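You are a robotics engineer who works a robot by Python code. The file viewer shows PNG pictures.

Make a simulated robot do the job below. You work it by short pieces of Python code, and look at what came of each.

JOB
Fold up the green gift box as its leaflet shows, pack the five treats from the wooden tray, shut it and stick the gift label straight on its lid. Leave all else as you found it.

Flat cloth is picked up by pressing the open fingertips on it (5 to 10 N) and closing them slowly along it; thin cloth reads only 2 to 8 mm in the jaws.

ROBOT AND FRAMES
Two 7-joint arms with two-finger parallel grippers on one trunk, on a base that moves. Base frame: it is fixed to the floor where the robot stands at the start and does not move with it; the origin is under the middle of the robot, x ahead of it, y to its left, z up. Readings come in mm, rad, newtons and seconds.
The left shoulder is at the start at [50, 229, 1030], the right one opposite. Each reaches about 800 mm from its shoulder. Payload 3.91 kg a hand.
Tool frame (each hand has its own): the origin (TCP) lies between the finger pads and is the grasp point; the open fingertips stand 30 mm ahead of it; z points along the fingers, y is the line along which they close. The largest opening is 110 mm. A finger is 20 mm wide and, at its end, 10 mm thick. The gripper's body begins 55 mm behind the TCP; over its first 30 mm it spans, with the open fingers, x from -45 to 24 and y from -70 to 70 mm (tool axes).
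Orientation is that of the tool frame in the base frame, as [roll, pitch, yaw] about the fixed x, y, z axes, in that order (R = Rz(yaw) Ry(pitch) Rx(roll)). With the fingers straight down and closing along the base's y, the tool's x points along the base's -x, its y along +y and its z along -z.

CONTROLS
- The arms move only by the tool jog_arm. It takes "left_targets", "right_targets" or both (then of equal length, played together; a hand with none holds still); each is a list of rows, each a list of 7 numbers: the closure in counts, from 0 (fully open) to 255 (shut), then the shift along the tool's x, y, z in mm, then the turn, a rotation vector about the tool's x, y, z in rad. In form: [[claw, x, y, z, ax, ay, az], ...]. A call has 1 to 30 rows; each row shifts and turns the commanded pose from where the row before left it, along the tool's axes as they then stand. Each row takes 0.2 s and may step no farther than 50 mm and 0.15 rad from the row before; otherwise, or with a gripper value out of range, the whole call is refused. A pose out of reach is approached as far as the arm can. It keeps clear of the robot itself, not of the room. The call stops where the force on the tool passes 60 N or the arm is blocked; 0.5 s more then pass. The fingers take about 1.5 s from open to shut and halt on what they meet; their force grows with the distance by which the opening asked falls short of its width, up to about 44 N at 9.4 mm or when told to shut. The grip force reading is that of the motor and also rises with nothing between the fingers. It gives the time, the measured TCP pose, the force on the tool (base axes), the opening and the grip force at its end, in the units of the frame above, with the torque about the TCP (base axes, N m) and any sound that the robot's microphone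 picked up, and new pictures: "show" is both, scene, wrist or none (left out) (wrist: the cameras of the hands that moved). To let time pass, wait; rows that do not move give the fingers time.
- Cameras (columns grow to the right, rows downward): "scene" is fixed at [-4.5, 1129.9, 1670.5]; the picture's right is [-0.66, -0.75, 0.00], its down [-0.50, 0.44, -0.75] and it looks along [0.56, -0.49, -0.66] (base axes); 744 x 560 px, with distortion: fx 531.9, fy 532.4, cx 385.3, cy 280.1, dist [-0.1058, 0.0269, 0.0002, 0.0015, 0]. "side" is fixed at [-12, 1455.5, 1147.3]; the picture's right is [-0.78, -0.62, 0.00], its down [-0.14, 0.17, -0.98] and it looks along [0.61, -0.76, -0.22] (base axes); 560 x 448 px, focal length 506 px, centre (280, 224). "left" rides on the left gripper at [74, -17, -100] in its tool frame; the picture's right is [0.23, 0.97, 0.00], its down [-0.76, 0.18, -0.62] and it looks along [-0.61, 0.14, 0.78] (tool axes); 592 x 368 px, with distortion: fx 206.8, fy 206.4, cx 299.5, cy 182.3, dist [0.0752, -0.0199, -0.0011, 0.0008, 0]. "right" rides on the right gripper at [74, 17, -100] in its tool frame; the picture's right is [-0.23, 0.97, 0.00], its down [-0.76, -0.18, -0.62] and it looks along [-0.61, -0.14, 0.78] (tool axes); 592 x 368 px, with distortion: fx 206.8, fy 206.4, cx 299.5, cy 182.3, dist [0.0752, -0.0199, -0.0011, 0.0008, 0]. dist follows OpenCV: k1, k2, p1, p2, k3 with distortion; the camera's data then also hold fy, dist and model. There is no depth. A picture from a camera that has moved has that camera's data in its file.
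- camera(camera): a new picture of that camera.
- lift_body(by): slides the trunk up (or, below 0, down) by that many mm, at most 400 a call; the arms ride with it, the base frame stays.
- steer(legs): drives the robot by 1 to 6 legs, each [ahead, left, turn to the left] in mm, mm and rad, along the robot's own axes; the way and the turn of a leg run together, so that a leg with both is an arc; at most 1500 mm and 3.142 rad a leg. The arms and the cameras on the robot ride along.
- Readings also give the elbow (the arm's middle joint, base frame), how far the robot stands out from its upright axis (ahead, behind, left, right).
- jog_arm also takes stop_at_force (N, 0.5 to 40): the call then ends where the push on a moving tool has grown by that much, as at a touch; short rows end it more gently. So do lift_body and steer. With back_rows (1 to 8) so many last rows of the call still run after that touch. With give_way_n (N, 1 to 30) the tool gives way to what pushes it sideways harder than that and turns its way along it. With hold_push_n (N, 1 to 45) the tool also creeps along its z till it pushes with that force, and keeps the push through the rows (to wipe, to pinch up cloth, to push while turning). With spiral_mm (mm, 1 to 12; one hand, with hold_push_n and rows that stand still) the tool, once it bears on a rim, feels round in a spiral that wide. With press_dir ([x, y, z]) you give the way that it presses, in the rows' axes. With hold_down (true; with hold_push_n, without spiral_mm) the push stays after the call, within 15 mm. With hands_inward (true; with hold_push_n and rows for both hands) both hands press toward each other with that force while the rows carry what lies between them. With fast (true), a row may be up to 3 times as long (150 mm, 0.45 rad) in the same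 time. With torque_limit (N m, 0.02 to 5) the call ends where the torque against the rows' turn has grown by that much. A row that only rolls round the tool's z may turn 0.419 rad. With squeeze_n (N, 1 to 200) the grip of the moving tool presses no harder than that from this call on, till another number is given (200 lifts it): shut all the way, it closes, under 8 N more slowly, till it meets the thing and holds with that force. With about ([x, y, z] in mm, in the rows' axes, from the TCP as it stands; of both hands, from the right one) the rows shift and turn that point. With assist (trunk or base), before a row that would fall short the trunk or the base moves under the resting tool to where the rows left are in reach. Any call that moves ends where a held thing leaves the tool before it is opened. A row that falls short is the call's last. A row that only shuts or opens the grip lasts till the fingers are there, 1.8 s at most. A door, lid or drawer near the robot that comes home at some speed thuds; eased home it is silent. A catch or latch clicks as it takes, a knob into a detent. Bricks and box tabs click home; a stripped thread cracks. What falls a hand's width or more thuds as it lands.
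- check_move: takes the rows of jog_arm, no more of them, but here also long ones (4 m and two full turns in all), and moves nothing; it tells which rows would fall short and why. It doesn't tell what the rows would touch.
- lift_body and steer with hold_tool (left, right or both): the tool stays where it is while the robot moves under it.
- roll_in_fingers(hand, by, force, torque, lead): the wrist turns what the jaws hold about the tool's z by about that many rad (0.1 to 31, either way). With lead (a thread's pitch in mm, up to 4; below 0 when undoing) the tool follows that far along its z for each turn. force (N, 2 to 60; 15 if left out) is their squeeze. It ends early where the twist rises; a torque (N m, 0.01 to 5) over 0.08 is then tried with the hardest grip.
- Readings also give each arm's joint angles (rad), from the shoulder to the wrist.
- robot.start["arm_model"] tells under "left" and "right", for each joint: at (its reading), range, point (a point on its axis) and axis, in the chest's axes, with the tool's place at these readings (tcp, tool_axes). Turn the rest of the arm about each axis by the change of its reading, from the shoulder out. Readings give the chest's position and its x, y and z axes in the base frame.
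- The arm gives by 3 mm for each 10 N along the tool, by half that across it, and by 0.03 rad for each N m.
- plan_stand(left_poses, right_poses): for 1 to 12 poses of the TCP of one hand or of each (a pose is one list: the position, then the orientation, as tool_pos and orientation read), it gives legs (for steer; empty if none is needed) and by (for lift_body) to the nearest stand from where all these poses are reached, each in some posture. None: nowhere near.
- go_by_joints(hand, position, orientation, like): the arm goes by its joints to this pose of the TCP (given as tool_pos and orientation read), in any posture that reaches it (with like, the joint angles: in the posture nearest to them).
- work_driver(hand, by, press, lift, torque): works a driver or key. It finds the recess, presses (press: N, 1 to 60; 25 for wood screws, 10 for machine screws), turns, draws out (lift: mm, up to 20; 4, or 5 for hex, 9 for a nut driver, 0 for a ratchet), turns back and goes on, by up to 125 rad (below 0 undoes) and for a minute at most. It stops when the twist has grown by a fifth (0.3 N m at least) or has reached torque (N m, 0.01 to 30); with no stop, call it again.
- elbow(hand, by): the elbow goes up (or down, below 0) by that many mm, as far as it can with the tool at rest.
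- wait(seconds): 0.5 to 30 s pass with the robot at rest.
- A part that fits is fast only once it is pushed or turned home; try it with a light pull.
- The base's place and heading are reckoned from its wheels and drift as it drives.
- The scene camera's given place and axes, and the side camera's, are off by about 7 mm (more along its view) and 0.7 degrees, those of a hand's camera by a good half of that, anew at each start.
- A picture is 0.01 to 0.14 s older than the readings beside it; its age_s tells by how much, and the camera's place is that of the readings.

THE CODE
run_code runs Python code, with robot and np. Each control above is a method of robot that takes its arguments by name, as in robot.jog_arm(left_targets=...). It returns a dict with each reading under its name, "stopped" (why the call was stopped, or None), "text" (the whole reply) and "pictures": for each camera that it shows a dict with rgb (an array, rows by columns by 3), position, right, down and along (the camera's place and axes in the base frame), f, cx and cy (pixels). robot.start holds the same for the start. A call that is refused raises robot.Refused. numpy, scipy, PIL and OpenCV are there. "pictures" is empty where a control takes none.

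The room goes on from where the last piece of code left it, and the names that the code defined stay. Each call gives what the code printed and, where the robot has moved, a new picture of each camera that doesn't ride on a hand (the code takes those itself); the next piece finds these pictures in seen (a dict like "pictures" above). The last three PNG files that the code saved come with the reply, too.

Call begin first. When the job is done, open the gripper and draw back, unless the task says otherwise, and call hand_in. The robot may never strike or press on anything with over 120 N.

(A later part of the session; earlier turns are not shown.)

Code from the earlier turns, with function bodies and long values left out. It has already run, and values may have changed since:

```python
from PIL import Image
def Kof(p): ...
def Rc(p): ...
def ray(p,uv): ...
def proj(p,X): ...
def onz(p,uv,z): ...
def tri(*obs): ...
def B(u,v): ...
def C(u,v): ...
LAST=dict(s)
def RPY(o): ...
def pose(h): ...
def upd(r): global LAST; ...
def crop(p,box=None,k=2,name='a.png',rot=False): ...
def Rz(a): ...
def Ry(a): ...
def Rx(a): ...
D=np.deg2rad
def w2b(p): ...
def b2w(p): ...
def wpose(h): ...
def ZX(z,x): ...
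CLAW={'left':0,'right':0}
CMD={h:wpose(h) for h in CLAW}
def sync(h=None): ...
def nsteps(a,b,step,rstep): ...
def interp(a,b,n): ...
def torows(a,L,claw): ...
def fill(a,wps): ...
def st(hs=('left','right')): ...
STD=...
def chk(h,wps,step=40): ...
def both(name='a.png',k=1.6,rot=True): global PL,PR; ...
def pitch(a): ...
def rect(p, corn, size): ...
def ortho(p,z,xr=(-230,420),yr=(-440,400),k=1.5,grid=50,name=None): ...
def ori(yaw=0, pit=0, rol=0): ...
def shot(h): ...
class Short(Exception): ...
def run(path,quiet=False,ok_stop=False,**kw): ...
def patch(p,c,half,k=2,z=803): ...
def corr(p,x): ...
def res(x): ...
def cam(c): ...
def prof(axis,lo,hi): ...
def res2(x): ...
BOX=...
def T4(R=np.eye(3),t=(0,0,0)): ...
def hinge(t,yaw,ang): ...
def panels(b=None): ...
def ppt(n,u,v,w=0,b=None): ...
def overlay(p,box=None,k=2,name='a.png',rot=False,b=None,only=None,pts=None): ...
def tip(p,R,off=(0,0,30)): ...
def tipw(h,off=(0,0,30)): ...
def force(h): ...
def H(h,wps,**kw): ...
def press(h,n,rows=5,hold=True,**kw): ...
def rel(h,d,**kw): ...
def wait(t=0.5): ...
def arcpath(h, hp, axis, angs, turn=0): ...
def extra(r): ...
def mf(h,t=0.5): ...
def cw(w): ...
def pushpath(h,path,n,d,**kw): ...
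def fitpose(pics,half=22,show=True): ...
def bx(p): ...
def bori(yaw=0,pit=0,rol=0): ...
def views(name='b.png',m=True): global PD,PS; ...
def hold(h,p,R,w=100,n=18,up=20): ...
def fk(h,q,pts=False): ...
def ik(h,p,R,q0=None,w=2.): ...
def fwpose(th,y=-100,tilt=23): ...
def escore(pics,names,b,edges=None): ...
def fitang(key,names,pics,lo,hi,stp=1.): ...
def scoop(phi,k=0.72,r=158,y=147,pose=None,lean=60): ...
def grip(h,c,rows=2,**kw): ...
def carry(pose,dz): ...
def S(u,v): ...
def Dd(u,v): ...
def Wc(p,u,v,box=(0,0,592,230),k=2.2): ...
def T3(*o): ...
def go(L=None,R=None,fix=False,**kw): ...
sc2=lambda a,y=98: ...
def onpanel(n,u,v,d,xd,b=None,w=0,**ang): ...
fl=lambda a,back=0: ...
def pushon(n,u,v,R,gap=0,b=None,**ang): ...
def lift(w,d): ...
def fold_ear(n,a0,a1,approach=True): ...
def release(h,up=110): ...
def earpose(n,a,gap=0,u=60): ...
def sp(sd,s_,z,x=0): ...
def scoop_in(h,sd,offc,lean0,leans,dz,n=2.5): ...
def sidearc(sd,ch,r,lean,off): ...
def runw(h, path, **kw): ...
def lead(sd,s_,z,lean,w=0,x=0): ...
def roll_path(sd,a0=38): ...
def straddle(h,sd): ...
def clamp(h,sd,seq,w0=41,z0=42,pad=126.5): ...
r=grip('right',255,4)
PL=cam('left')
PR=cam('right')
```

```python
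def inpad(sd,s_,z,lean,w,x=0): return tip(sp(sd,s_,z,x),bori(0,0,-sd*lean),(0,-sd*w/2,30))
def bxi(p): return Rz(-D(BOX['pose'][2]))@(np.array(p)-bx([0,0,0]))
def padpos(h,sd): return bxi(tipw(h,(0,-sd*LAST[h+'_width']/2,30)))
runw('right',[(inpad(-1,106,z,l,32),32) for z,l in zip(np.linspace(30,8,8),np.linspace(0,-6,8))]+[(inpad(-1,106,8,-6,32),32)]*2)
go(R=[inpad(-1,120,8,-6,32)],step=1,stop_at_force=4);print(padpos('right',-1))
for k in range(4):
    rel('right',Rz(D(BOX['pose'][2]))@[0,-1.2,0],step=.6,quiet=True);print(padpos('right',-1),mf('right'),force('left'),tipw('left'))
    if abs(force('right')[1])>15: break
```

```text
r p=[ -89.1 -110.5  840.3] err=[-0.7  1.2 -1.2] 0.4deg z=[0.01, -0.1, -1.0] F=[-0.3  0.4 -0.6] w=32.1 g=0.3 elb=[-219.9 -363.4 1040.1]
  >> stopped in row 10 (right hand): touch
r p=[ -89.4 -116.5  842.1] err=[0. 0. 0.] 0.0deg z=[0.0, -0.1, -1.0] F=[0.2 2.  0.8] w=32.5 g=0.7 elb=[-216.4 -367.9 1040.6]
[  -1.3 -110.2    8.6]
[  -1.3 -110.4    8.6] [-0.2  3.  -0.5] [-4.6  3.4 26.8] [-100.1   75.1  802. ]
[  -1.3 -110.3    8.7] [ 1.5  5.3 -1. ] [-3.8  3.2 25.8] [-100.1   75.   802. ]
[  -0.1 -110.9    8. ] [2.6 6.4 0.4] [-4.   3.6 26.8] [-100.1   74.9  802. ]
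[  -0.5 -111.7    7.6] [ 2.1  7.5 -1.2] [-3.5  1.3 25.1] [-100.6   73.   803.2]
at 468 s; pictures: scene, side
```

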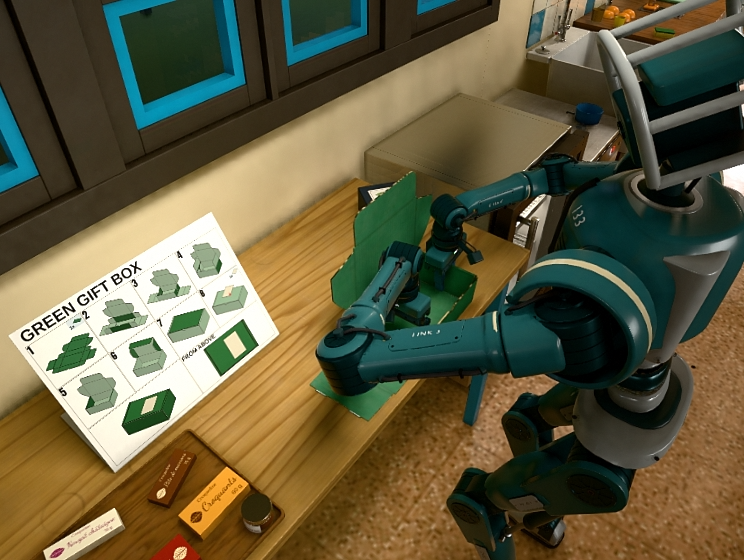

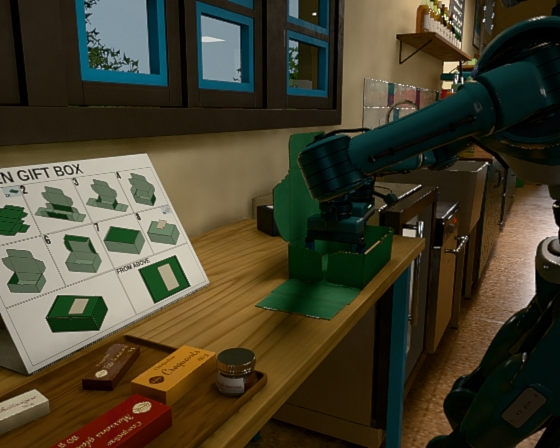

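```python
press('left',40)
Q=Rz(D(BOX['pose'][2]))
for n in (12,17,22):
    pushpath('right',[CMD['right']]*5,n,Q@[0,-1,0],quiet=True);print(padpos('right',-1),force('right'),force('left'),tipw('left'))
PR=cam('right');overlay(PR,(0,0,592,230),2.2,'a.png',True,only=[]);
```

```text
l p=[-100.6   73.   833.1] err=[0. 0. 0.] 0.0deg z=[-0.0, -0.0, -1.0] F=[-5.3  2.8 39.2] w=96.4 g=0.1 elb=[-198.2  353.8 1070.2]
[  -2.4 -114.8    8.1] [1.1 7.9 0. ] [-4.5  2.  38.8] [-100.5   72.9  803.1]
[  -1.6 -119.1    7.3] [ 0.7 13.6 -1.5] [-3.8  0.6 39.3] [-100.    73.3  803.1]
  >> stops so far: 1, the hardest at 90 N
  >> stopped in row 2 (left hand): the force on the tool passed its limit at 90 N (the readings are from after the stop); the commanded pose is now the measured one
r p=[ -88.  -130.2  841.3] err=[0. 0. 0.] 0.0deg z=[0.0, -0.08, -1.0] F=[ 0.1 -0.5 -0.4] w=32.2 g=0.1 elb=[-227.2 -382.  1043.5]
Traceback (most recent call last):
  File "code68", line 5, in <module>
    pushpath('right',[CMD['right']]*5,n,Q@[0,-1,0],quiet=True);print(padpos('right',-1),force('right'),force('left'),tipw('left'))
    ~~~~~~~~^^^^^^^^^^^^^^^^^^^^^^^^^^^^^^^^^^^^^^^^^^^^^^^^^^
  File "code22", line 3, in pushpath
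    Rr=CMD[h][1];return run({h:path},hold_push_n=n,press_dir=[float(v) for v in Rr.T@np.array(d,float)],**kw)
                        ~~~^^^^^^^^^^^^^^^^^^^^^^^^^^^^^^^^^^^^^^^^^^^^^^^^^^^^^^^^^^^^^^^^^^^^^^^^^^^^^^^^^^
  File "code12", line 21, in run
    st(list(path)); raise Short(r['stopped'] or 'reach')
                    ^^^^^^^^^^^^^^^^^^^^^^^^^^^^^^^^^^^^
Short: stopped in row 2 (left hand): the force on the tool passed its limit at 90 N (the readings are from after the stop); the commanded pose is now the measured one
at 473 s; hardest force stop 90 N; pictures: scene, side
```

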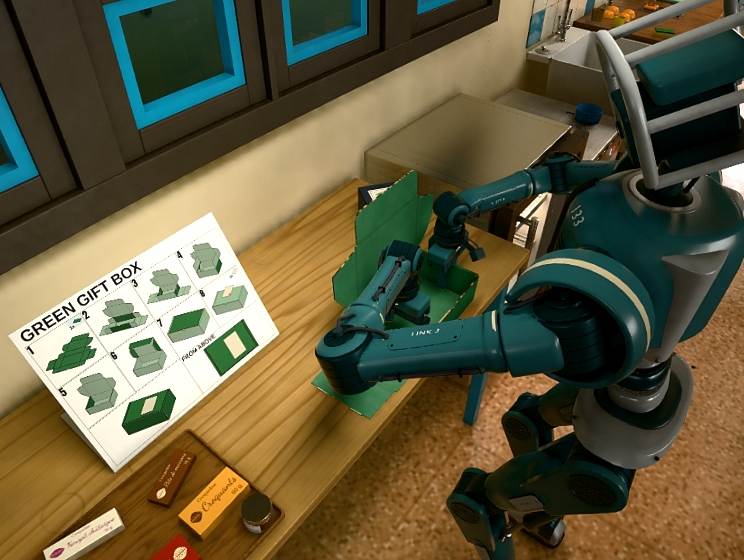

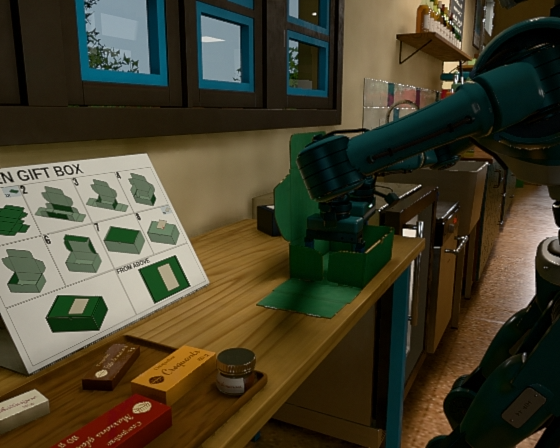

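```python
sync();wait();st()
PR=cam('right');PL=cam('left')
Image.fromarray(np.vstack([overlay(p,(0,0,592,230),2.2,None,True) for p in(PL,PR)])).save('a.png');views()
```

```text
>> stops so far: 1, the hardest at 90 N
l p=[-97.6  71.1 833.9] err=[-0.1  0.1 -0.1] 0.1deg z=[-0.0, -0.01, -1.0] F=[ 1.  -0.1  2.1] w=96.6 g=0.0 elb=[-201.   354.2 1068.5]
r p=[ -88.5 -129.2  841. ] err=[-0.4  1.  -0.3] 0.2deg z=[0.0, -0.08, -1.0] F=[ 0.8  0.6 -0.3] w=32.2 g=0.1 elb=[-224.1 -378.6 1047.3]
at 474 s; pictures: scene, side, a.png, b.png
```

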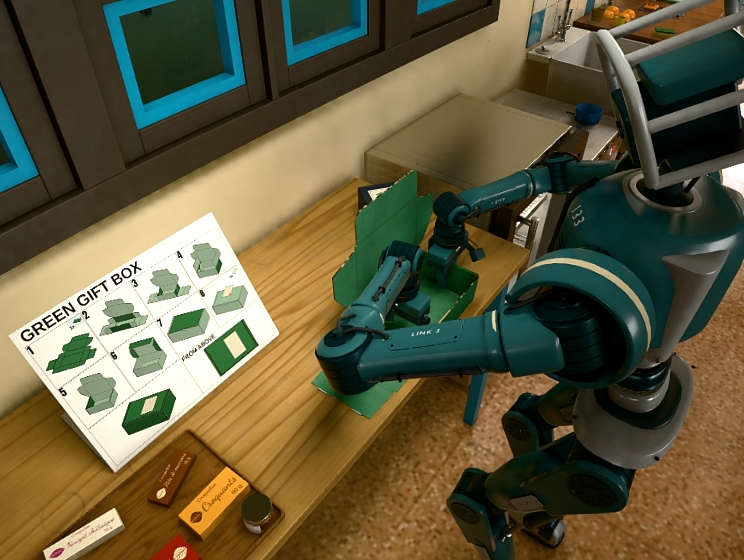

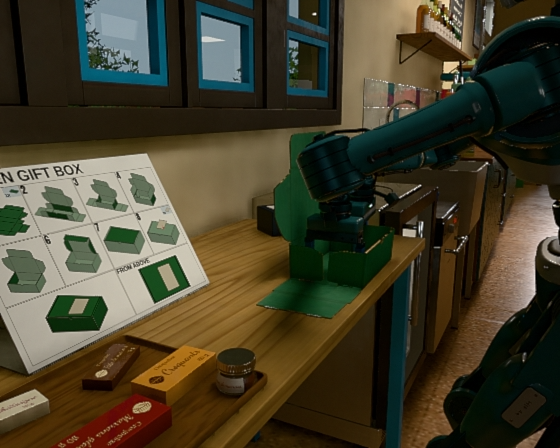

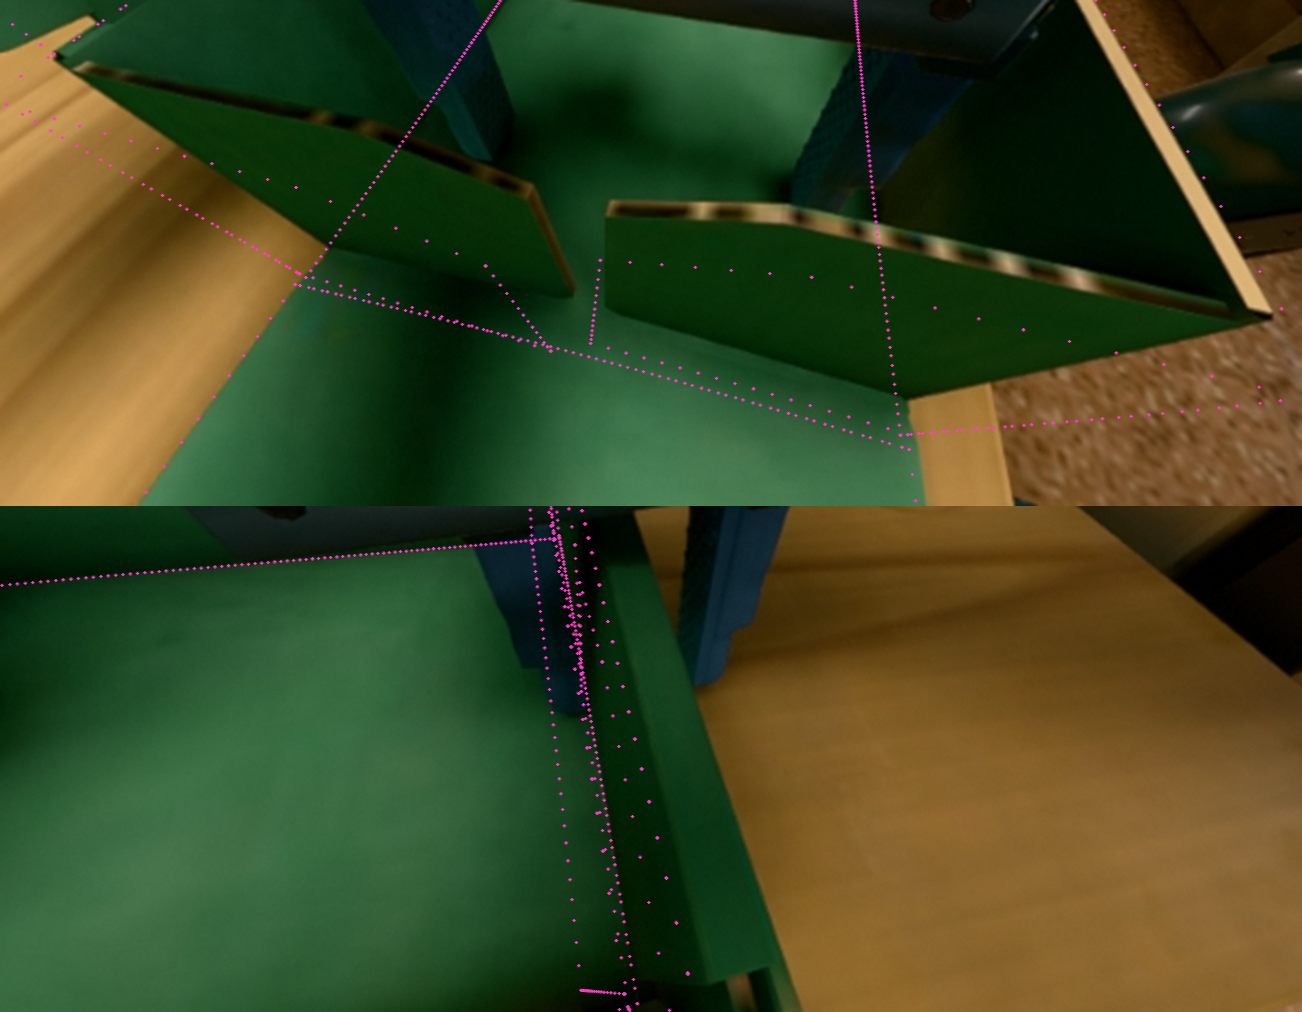

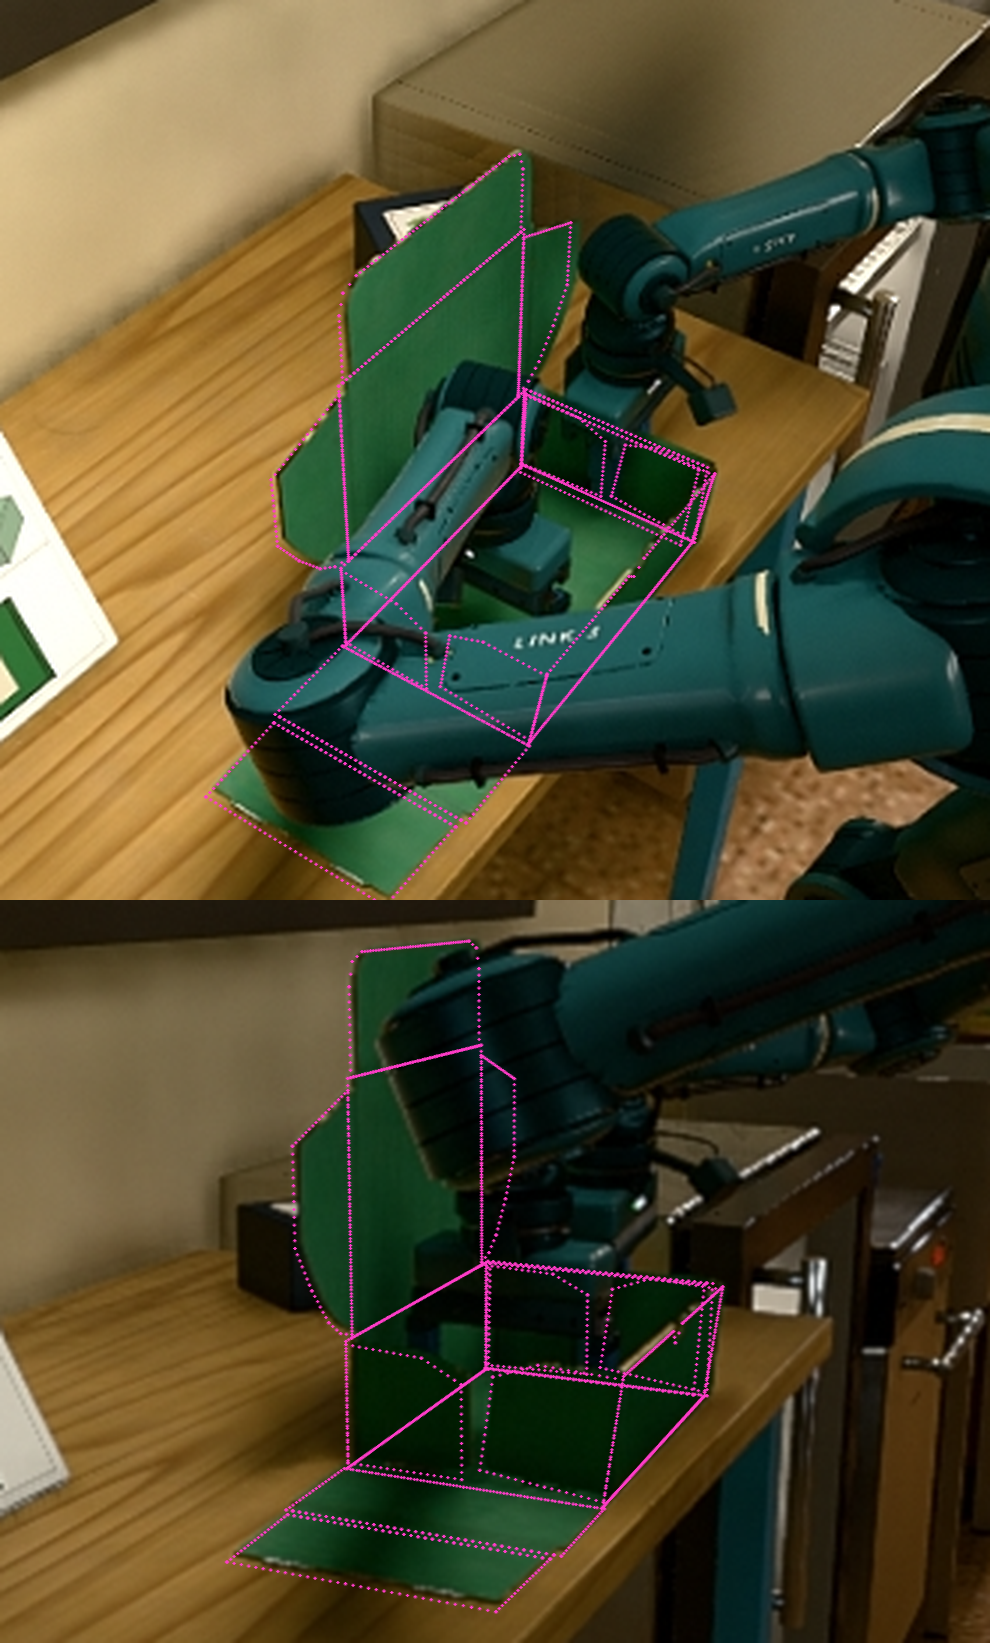

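```python
def extra(r):
    for l in r['text'].split('\n'):
        k=l.split(':')[0]
        if k in STD and k!='stopped': continue
        if 'joints allow a turn' in k or 'mean force' in k or 'still pressing' in k or l.startswith('stops so far: 1,'): continue
        if any(k==h+'_'+n for h in CLAW for n in('tool_pos','orientation','contact_force','torque','width','grasp_force','joint angles','elbow')): continue
        print('  >>',l.replace('the force on the tool changed by as much as was asked; the commanded pose now lies on the row\'s line, as far along as the tool got','touch'))
BOX['pose'][1]-=13
rel('right',[0,4,0],quiet=True);rel('right',[0,8,100],step=12,quiet=True);go(R=[([-130,-280,960],ori(0,0,20))],quiet=True)
release('left',100)
go(L=[tip(bx([-5,-10,70]),bori(-90,10))],cl=255,quiet=True);grip('left',255)
PL=cam('left');overlay(PL,(0,0,592,230),2.2,'a.png',True,only=[]);ortho(PL,803,(-190,10),(-160,160),4,20,'c.png');
```

```text
l p=[-98.  -12.3 901.3] err=[-0.5 -1.2 -0.2] 0.3deg z=[0.0, -0.18, -0.98] F=[ 0.5  0.3 -0.3] w=0.0 g=34.2 elb=[-177.6  310.5 1080.2]
at 482 s; pictures: scene, side, a.png, c.png
```

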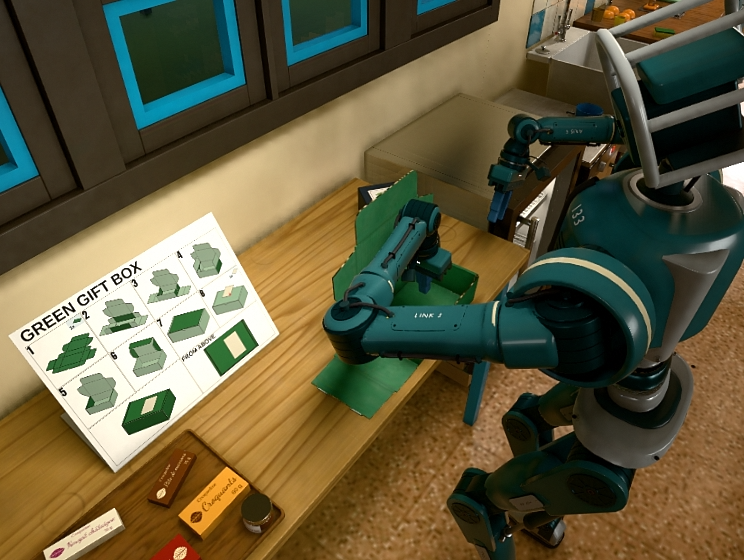

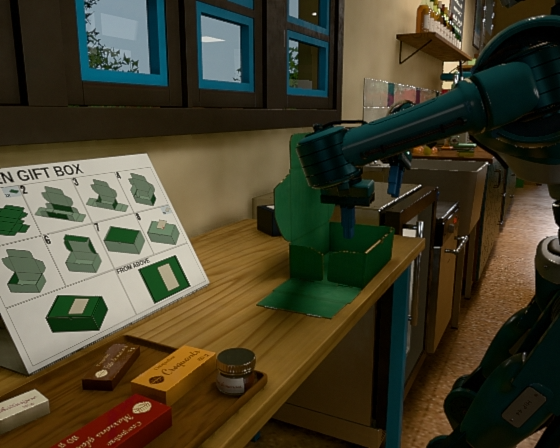

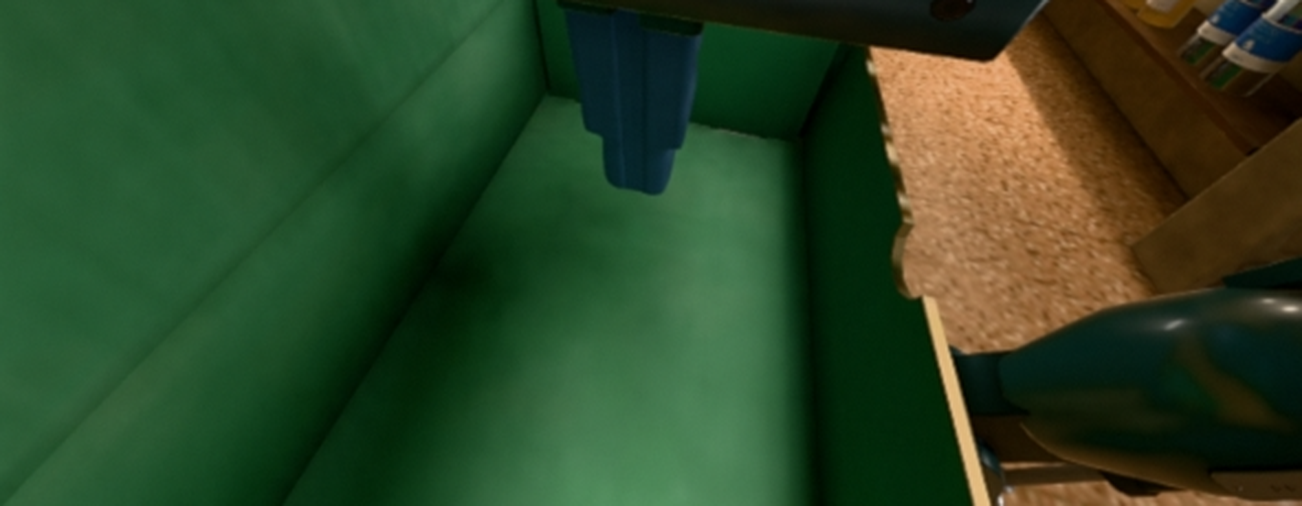

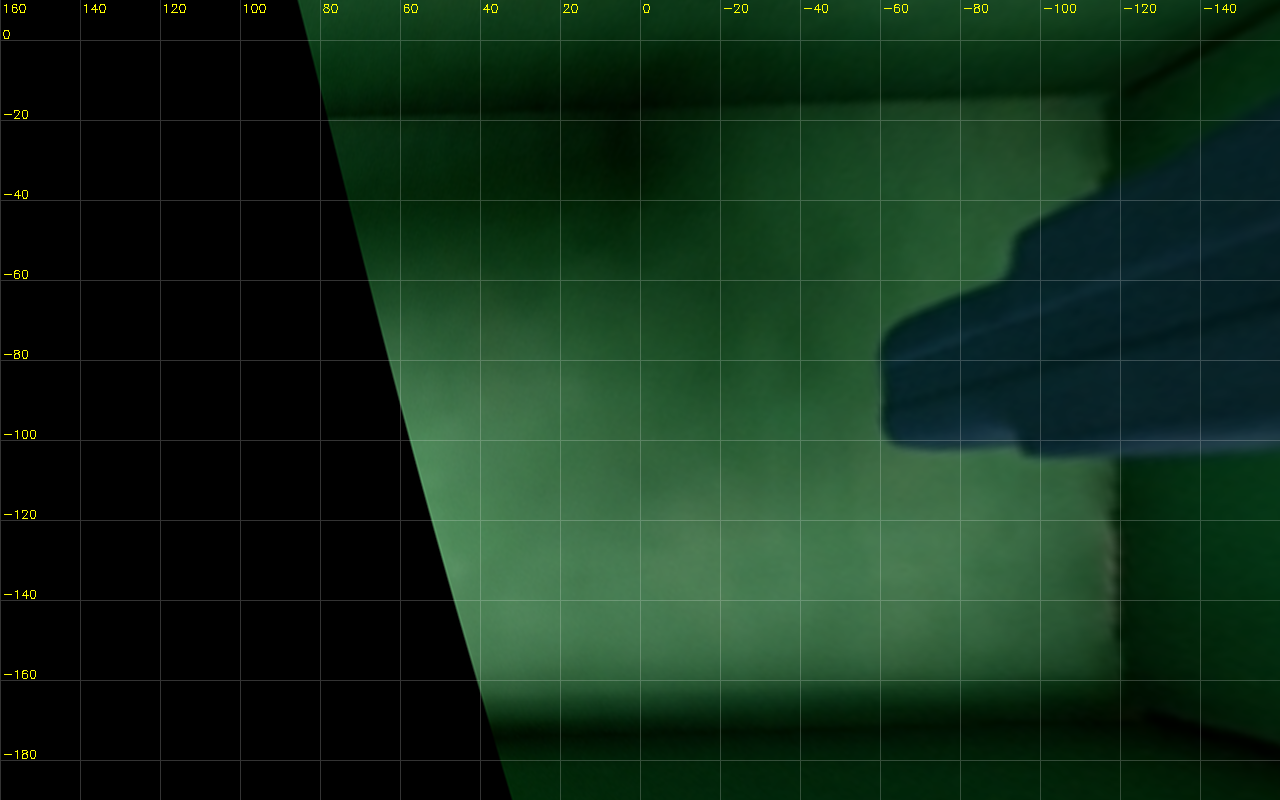

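```python
go(L=[tip(bx([-15,90,130]),bori(-60,0))],quiet=True)
def wallpose(sd,z,s_=117.5,x=-3,lean=0): return tip(sp(sd,s_,z,x),bori(0,0,-sd*lean))
go(R=[wallpose(-1,130),wallpose(-1,95)],cr=cw(36),quiet=True,fix=True)
PR=cam('right');overlay(PR,(0,0,592,230),2.2,'c.png',True,only=['base','sR','iR'])
go(R=[wallpose(-1,5)],step=6,stop_at_force=6)
r=grip('right',255,5)
PR=cam('right');overlay(PR,(0,0,592,230),2.2,'a.png',True,only=[]);print(LAST['right_torque'])
```

```text
r p=[ -90.2 -123.5  836.3] err=[ 1.2  0.1 -0.7] 0.3deg z=[-0.0, -0.0, -1.0] F=[ 0.5  0.4 -0.4] w=35.1 g=0.1 elb=[-225.3 -391.  1052.8]
  >> heard: click, click
r p=[ -90.2 -123.5  836.2] err=[ 1.2  0.1 -0.8] 0.3deg z=[-0.0, -0.0, -1.0] F=[ 0.4  0.2 -0.2] w=8.7 g=44.0 elb=[-225.3 -391.8 1055.2]
[0.06, -0.01, -0.01]
at 491 s; pictures: scene, side, c.png, a.png
```

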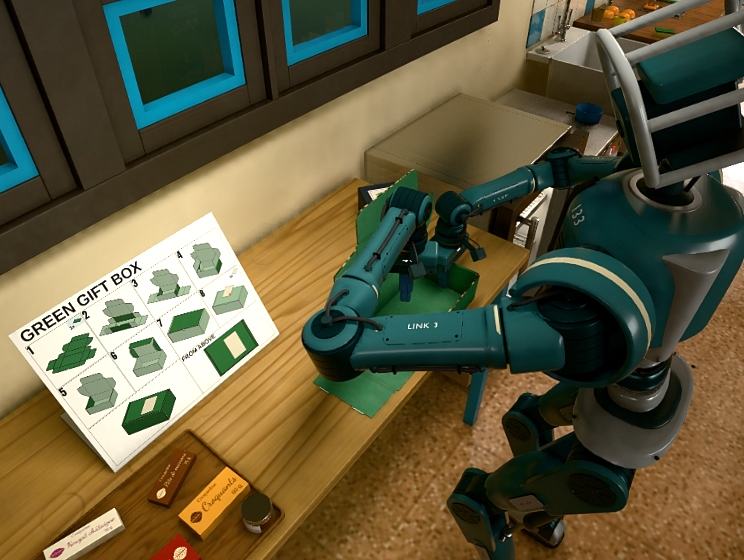

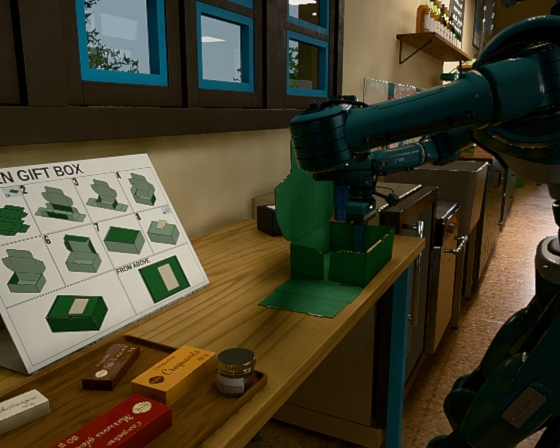

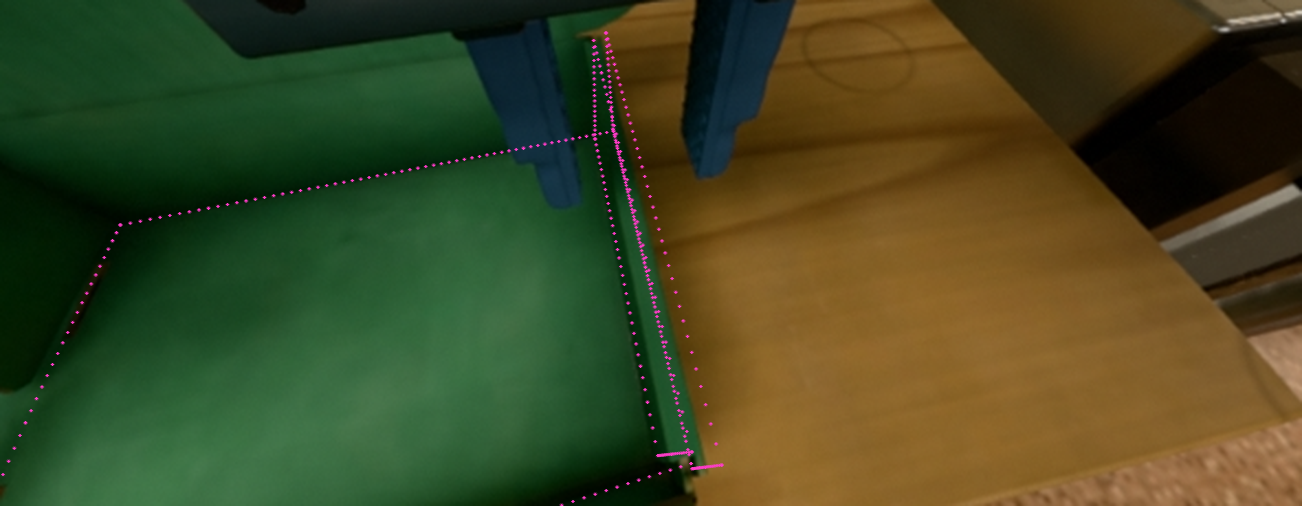

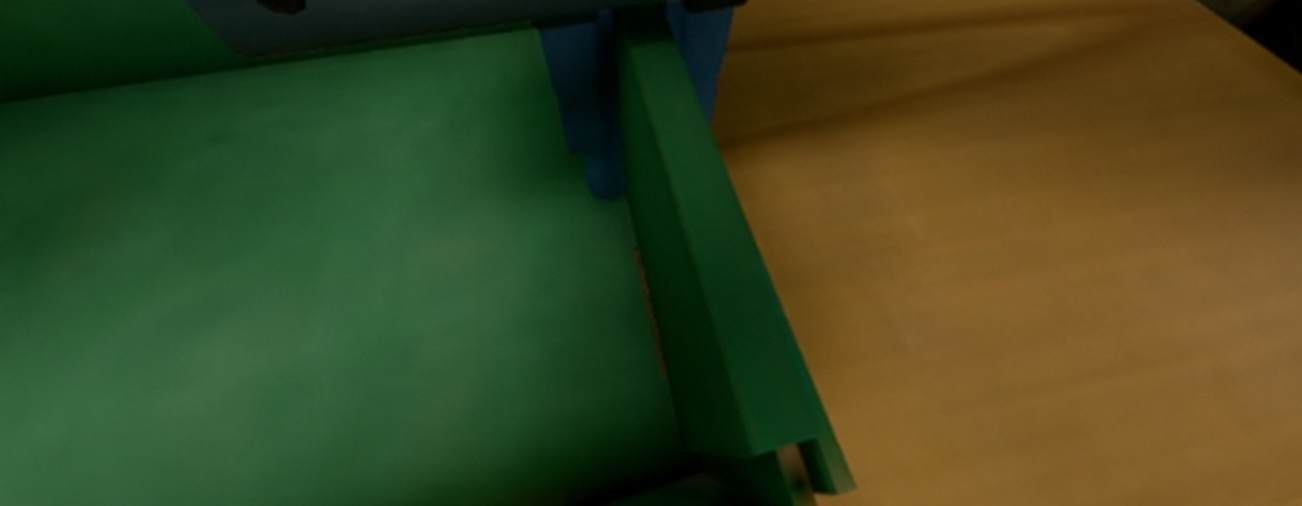

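```python
BOX.update(sR=90,tR=90,iR=90)
gp,gR=wpose('right');yaw=np.rad2deg(np.arctan2(-gR[0,1],gR[1,1]));c=gp+Rz(D(yaw))@[3-1,119.3,0];print(yaw,c)
BOX['pose']=[c[0],c[1],yaw];old=list(BOX['pose']);gp,gR=CMD['right']
offL=(0,55,30)
go(L=[tip([-90,230,960],ori(0,0,-25)),tip([-85,335,900],ori(0,0,-54),offL)],cl=0,quiet=True)
go(R=[carry(old,10),carry([-85,0,0],45)],step=6);print(mf('right'),LAST['right_torque'])
BOX['pose']=[-85,0,0]
go(L=[tip(sp(1,310,16),bori(0,0,-54),offL)],step=15,fix=True)
PL=cam('left');overlay(PL,(0,0,592,230),2.2,'a.png',True,only=[]);views(m=False)
```

```text
2.211641815560899 [-92.8  -4.3 836.2]
r p=[ -86.9 -120.3  882.9] err=[ 1.3 -1.   0.9] 0.4deg z=[-0.0, -0.0, -1.0] F=[-0.8 -0.3 -1. ] w=8.6 g=43.9 elb=[-218.4 -391.9 1070.2]
[-0.2  0.3 -1.2] [-0.13, 0.0, 0.01]
l p=[-87.4 300.5 881.1] err=[-2.4 -1.4  1. ] 0.2deg z=[-0.0, -0.81, -0.59] F=[ 0.6  0.8 -0.1] w=109.7 g=0.0 elb=[-362.3  506.4 1098.6]
l p=[-82.1 302.9 879.7] err=[ 2.9  1.  -0.4] 0.3deg z=[-0.0, -0.81, -0.59] F=[ 0.6  0.1 -0.6] w=109.7 g=0.1 elb=[-360.1  502.  1098.9]
at 498 s; pictures: scene, side, a.png, b.png
```

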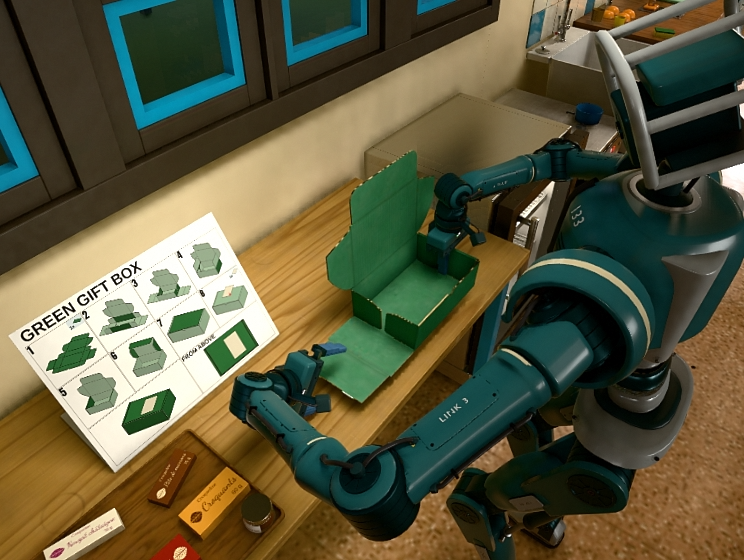

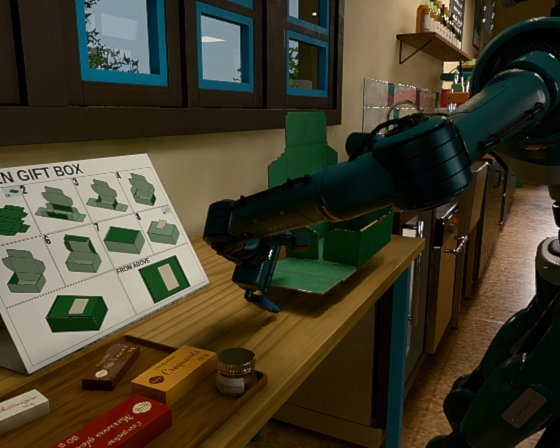

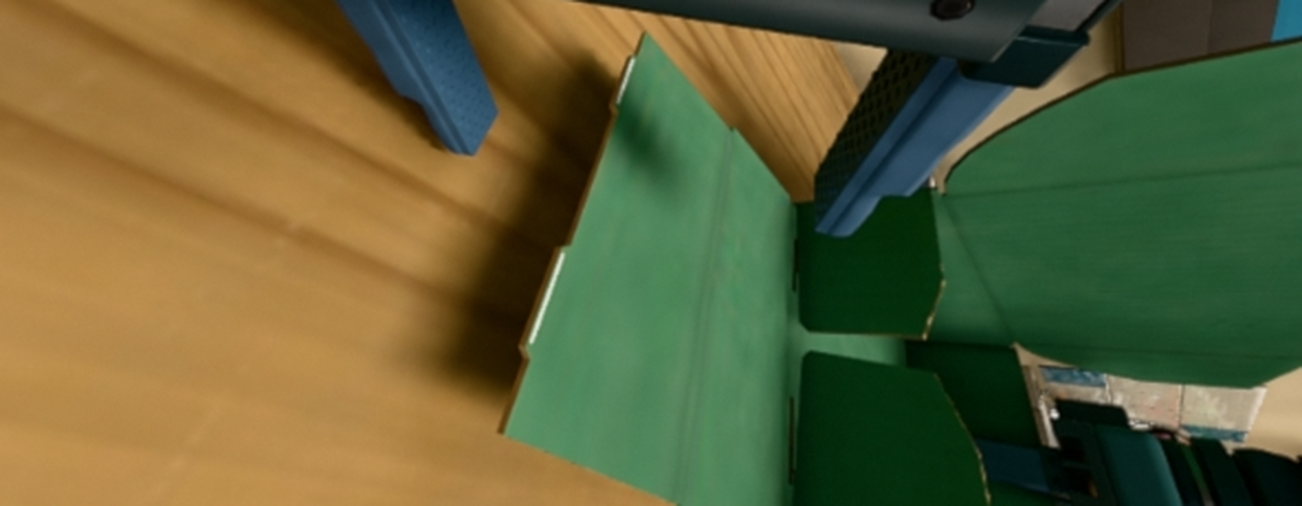

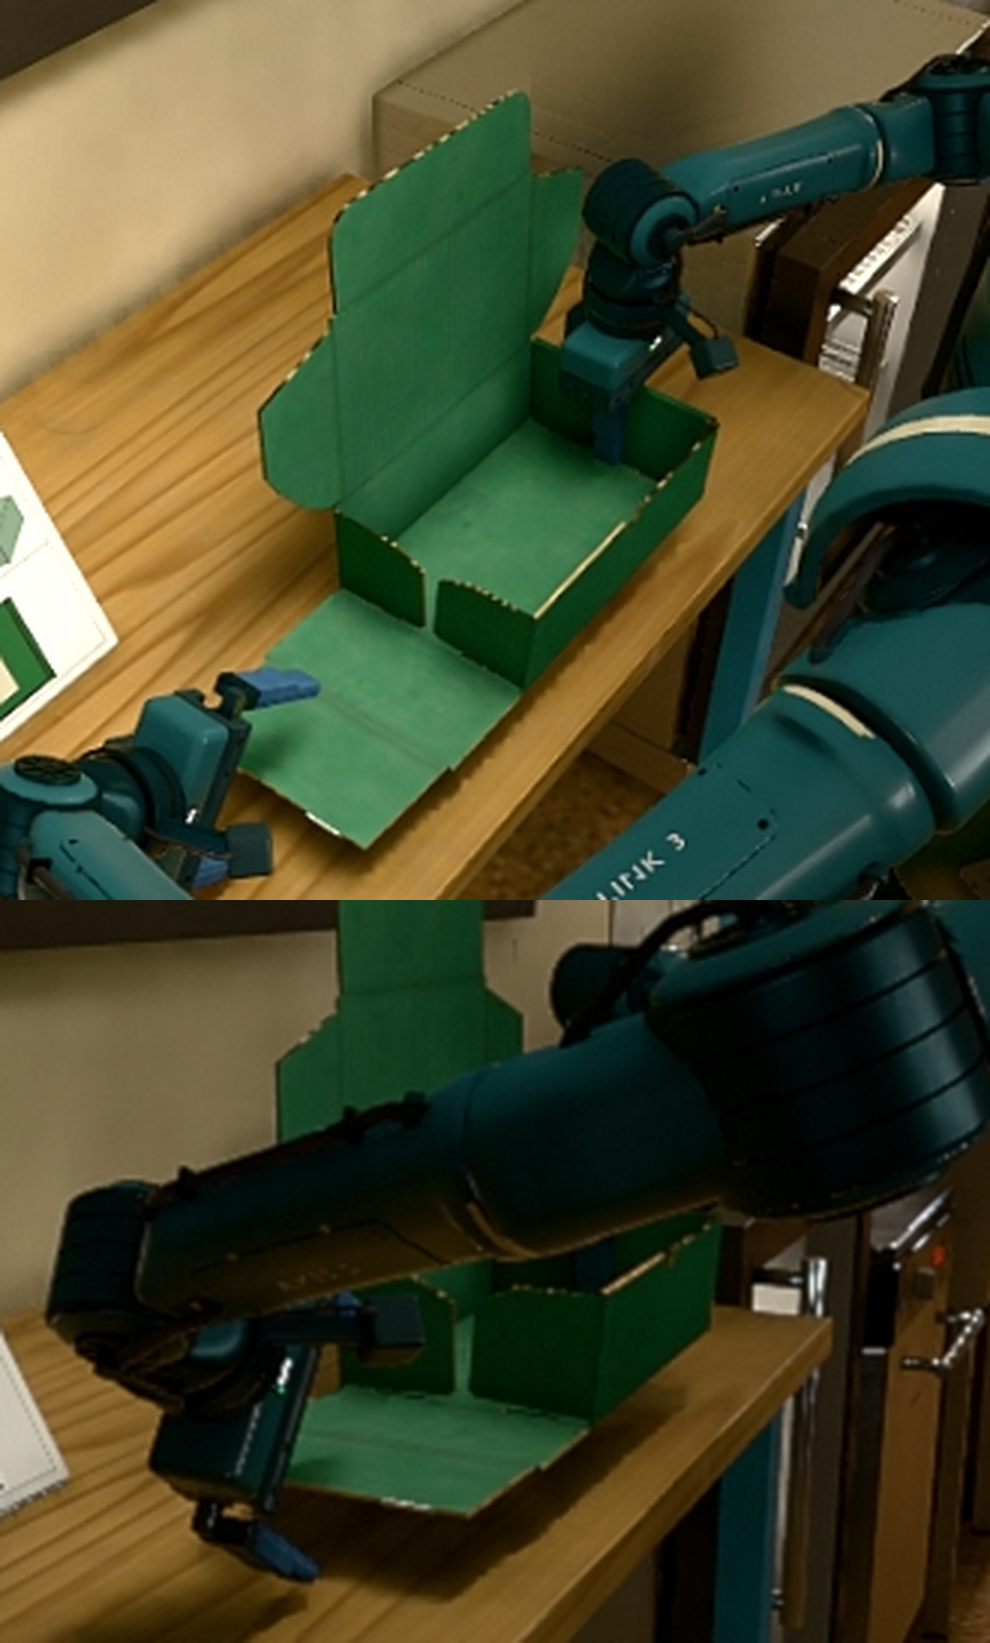

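```python
go(L=[tip(sp(1,258,16),bori(0,0,-54),offL)],step=8,quiet=True)
go(R=[carry([-85,0,0],0)],step=4);print(mf('right'),mf('left'))
run({'left':[sidearc(1,a,136+(128-136)*min(1,(a-7)/25),54,offL) for a in np.linspace(7,45,14)]});print(mf('left'))
BOX.update(sL=33,tL=16,iL=16)
PL=cam('left');overlay(PL,(0,0,592,230),2.2,'a.png',True);views()
```

```text
r p=[ -88.  -120.7  837.7] err=[ 0.2 -1.4  0.7] 0.3deg z=[-0.0, 0.0, -1.0] F=[ 0.1 -0.7 -1.6] w=8.4 g=44.5 elb=[-224.4 -388.5 1054.1]
[ 0.3 -0.4 -0.6] [-0.3 -0.  -0.7]
l p=[-87.7 206.3 953.9] err=[-2.7  1.3 -0.7] 0.6deg z=[0.0, -0.81, -0.59] F=[-0.4  2.1 -0.2] w=109.7 g=0.1 elb=[-349.5  504.3 1112.7]
[ 0.3  1.4 -0.6]
at 507 s; pictures: scene, side, a.png, b.png
```

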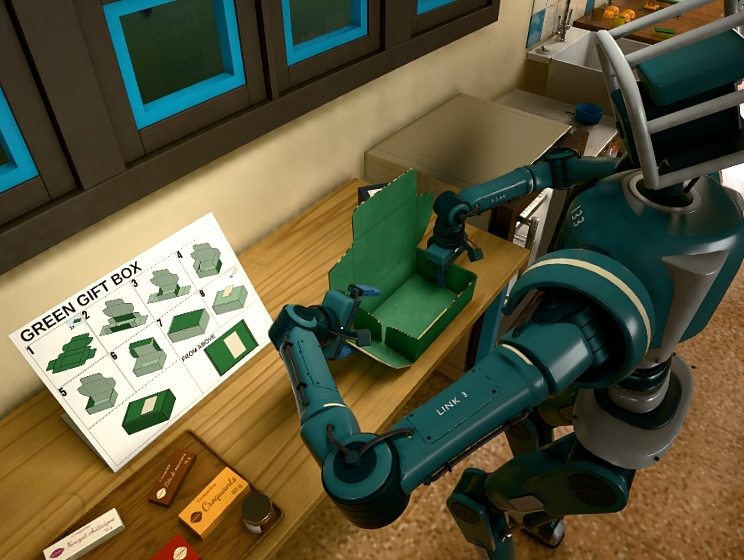

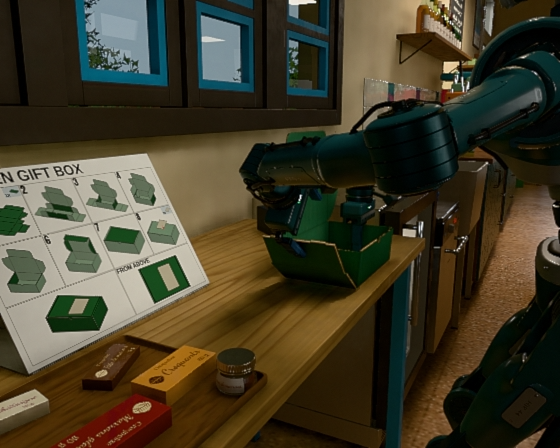

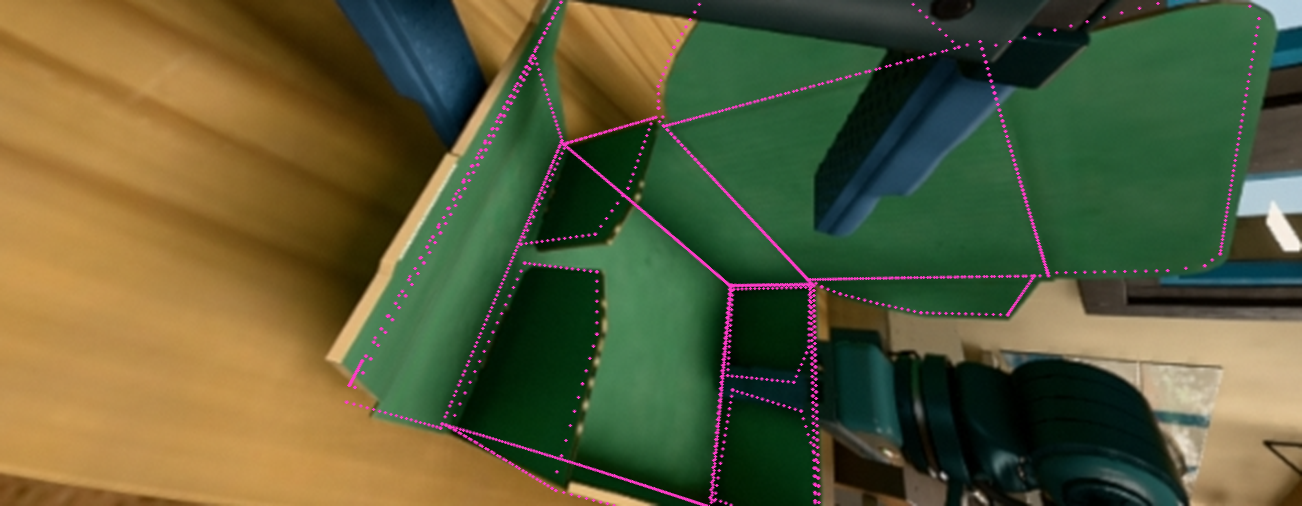

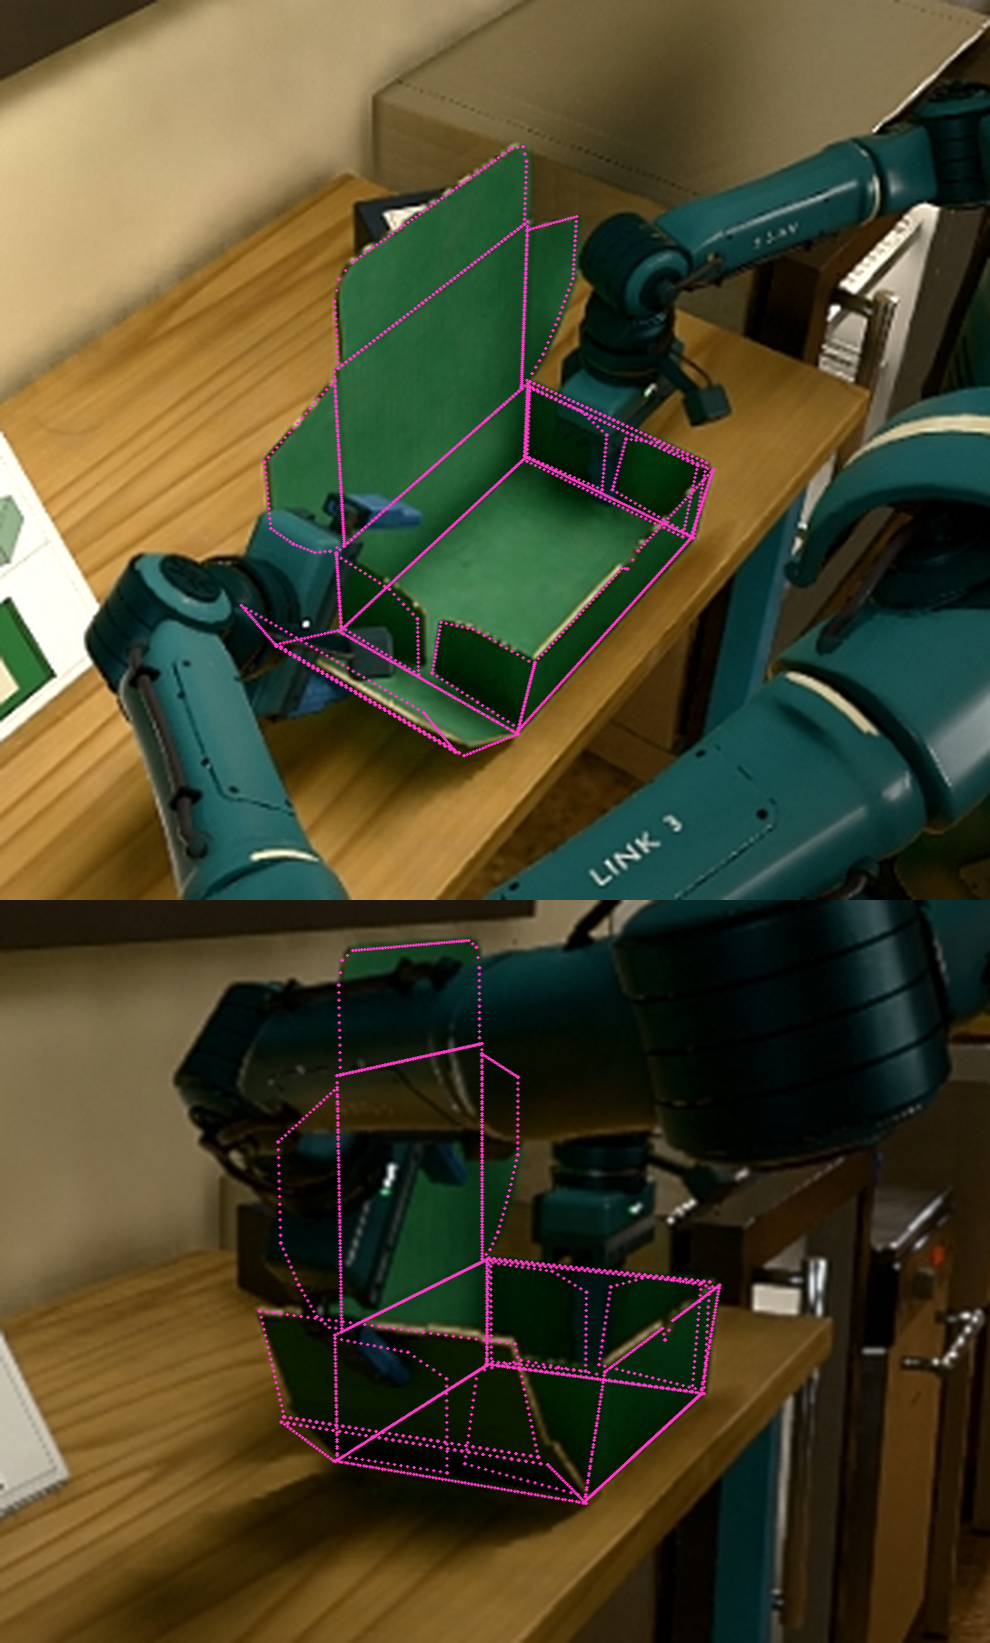

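```python
rel('right',[0,0,-1.5],quiet=True)
run({'left':[sidearc(1,a,128,54,offL) for a in np.linspace(45,80,14)]},quiet=True);print(mf('left'),mf('right'))
run({'left':[sidearc(1,a,128,54,offL) for a in np.linspace(80,26,14)]},quiet=True)
rel('left',[0,55,5],step=20,quiet=True);grip('left',255,2)
PL=cam('left');views(m=False);BOX.update(tL=1,iL=2);fitang('sL',['iL'],[PS,PD,PL],15,55);overlay(PL,(0,0,592,230),2.2,'c.png',True)
A,Bp=roll_path(1,min(38,BOX['sL']-6))
go(L=[A[0]],step=15,quiet=True);run({'left':A});print(mf('left'))
if np.linalg.norm(force('left'))<6:
    run({'left':Bp});print(mf('left'))
BOX.update(sL=90,tL=45,iL=45);PL=cam('left');overlay(PL,(0,0,592,230),2.2,'a.png',True);views()
```

```text
[-0.5  1.1  0.2] [ 0.3 -1.   2.9]
l p=[-87.1 285.3 923.4] err=[-2.1  0.8 -1.8] 0.6deg z=[0.01, -0.81, -0.59] F=[-0.1  0.6  0.3] w=0.1 g=31.8 elb=[-369.9  511.8 1117.7]
sL 45.0 score 0.39 median 0.185
l p=[-85.  117.  940.4] err=[ 0.  -1.2  1.2] 0.2deg z=[0.0, -0.77, -0.64] F=[ 0.9  2.8 -0.3] w=0.1 g=31.3 elb=[-299.9  470.8 1083.1]
[ 0.7  3.3 -0.1]
l p=[-86.   76.2 919.5] err=[-1.  -1.9  2.8] 0.2deg z=[-0.0, -0.0, -1.0] F=[0.2 0.5 2.1] w=0.1 g=31.7 elb=[-182.6  363.4 1118.5]
[ 0.3 -0.5  2.1]
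at 528 s; pictures: scene, side, c.png, a.png, b.png
```

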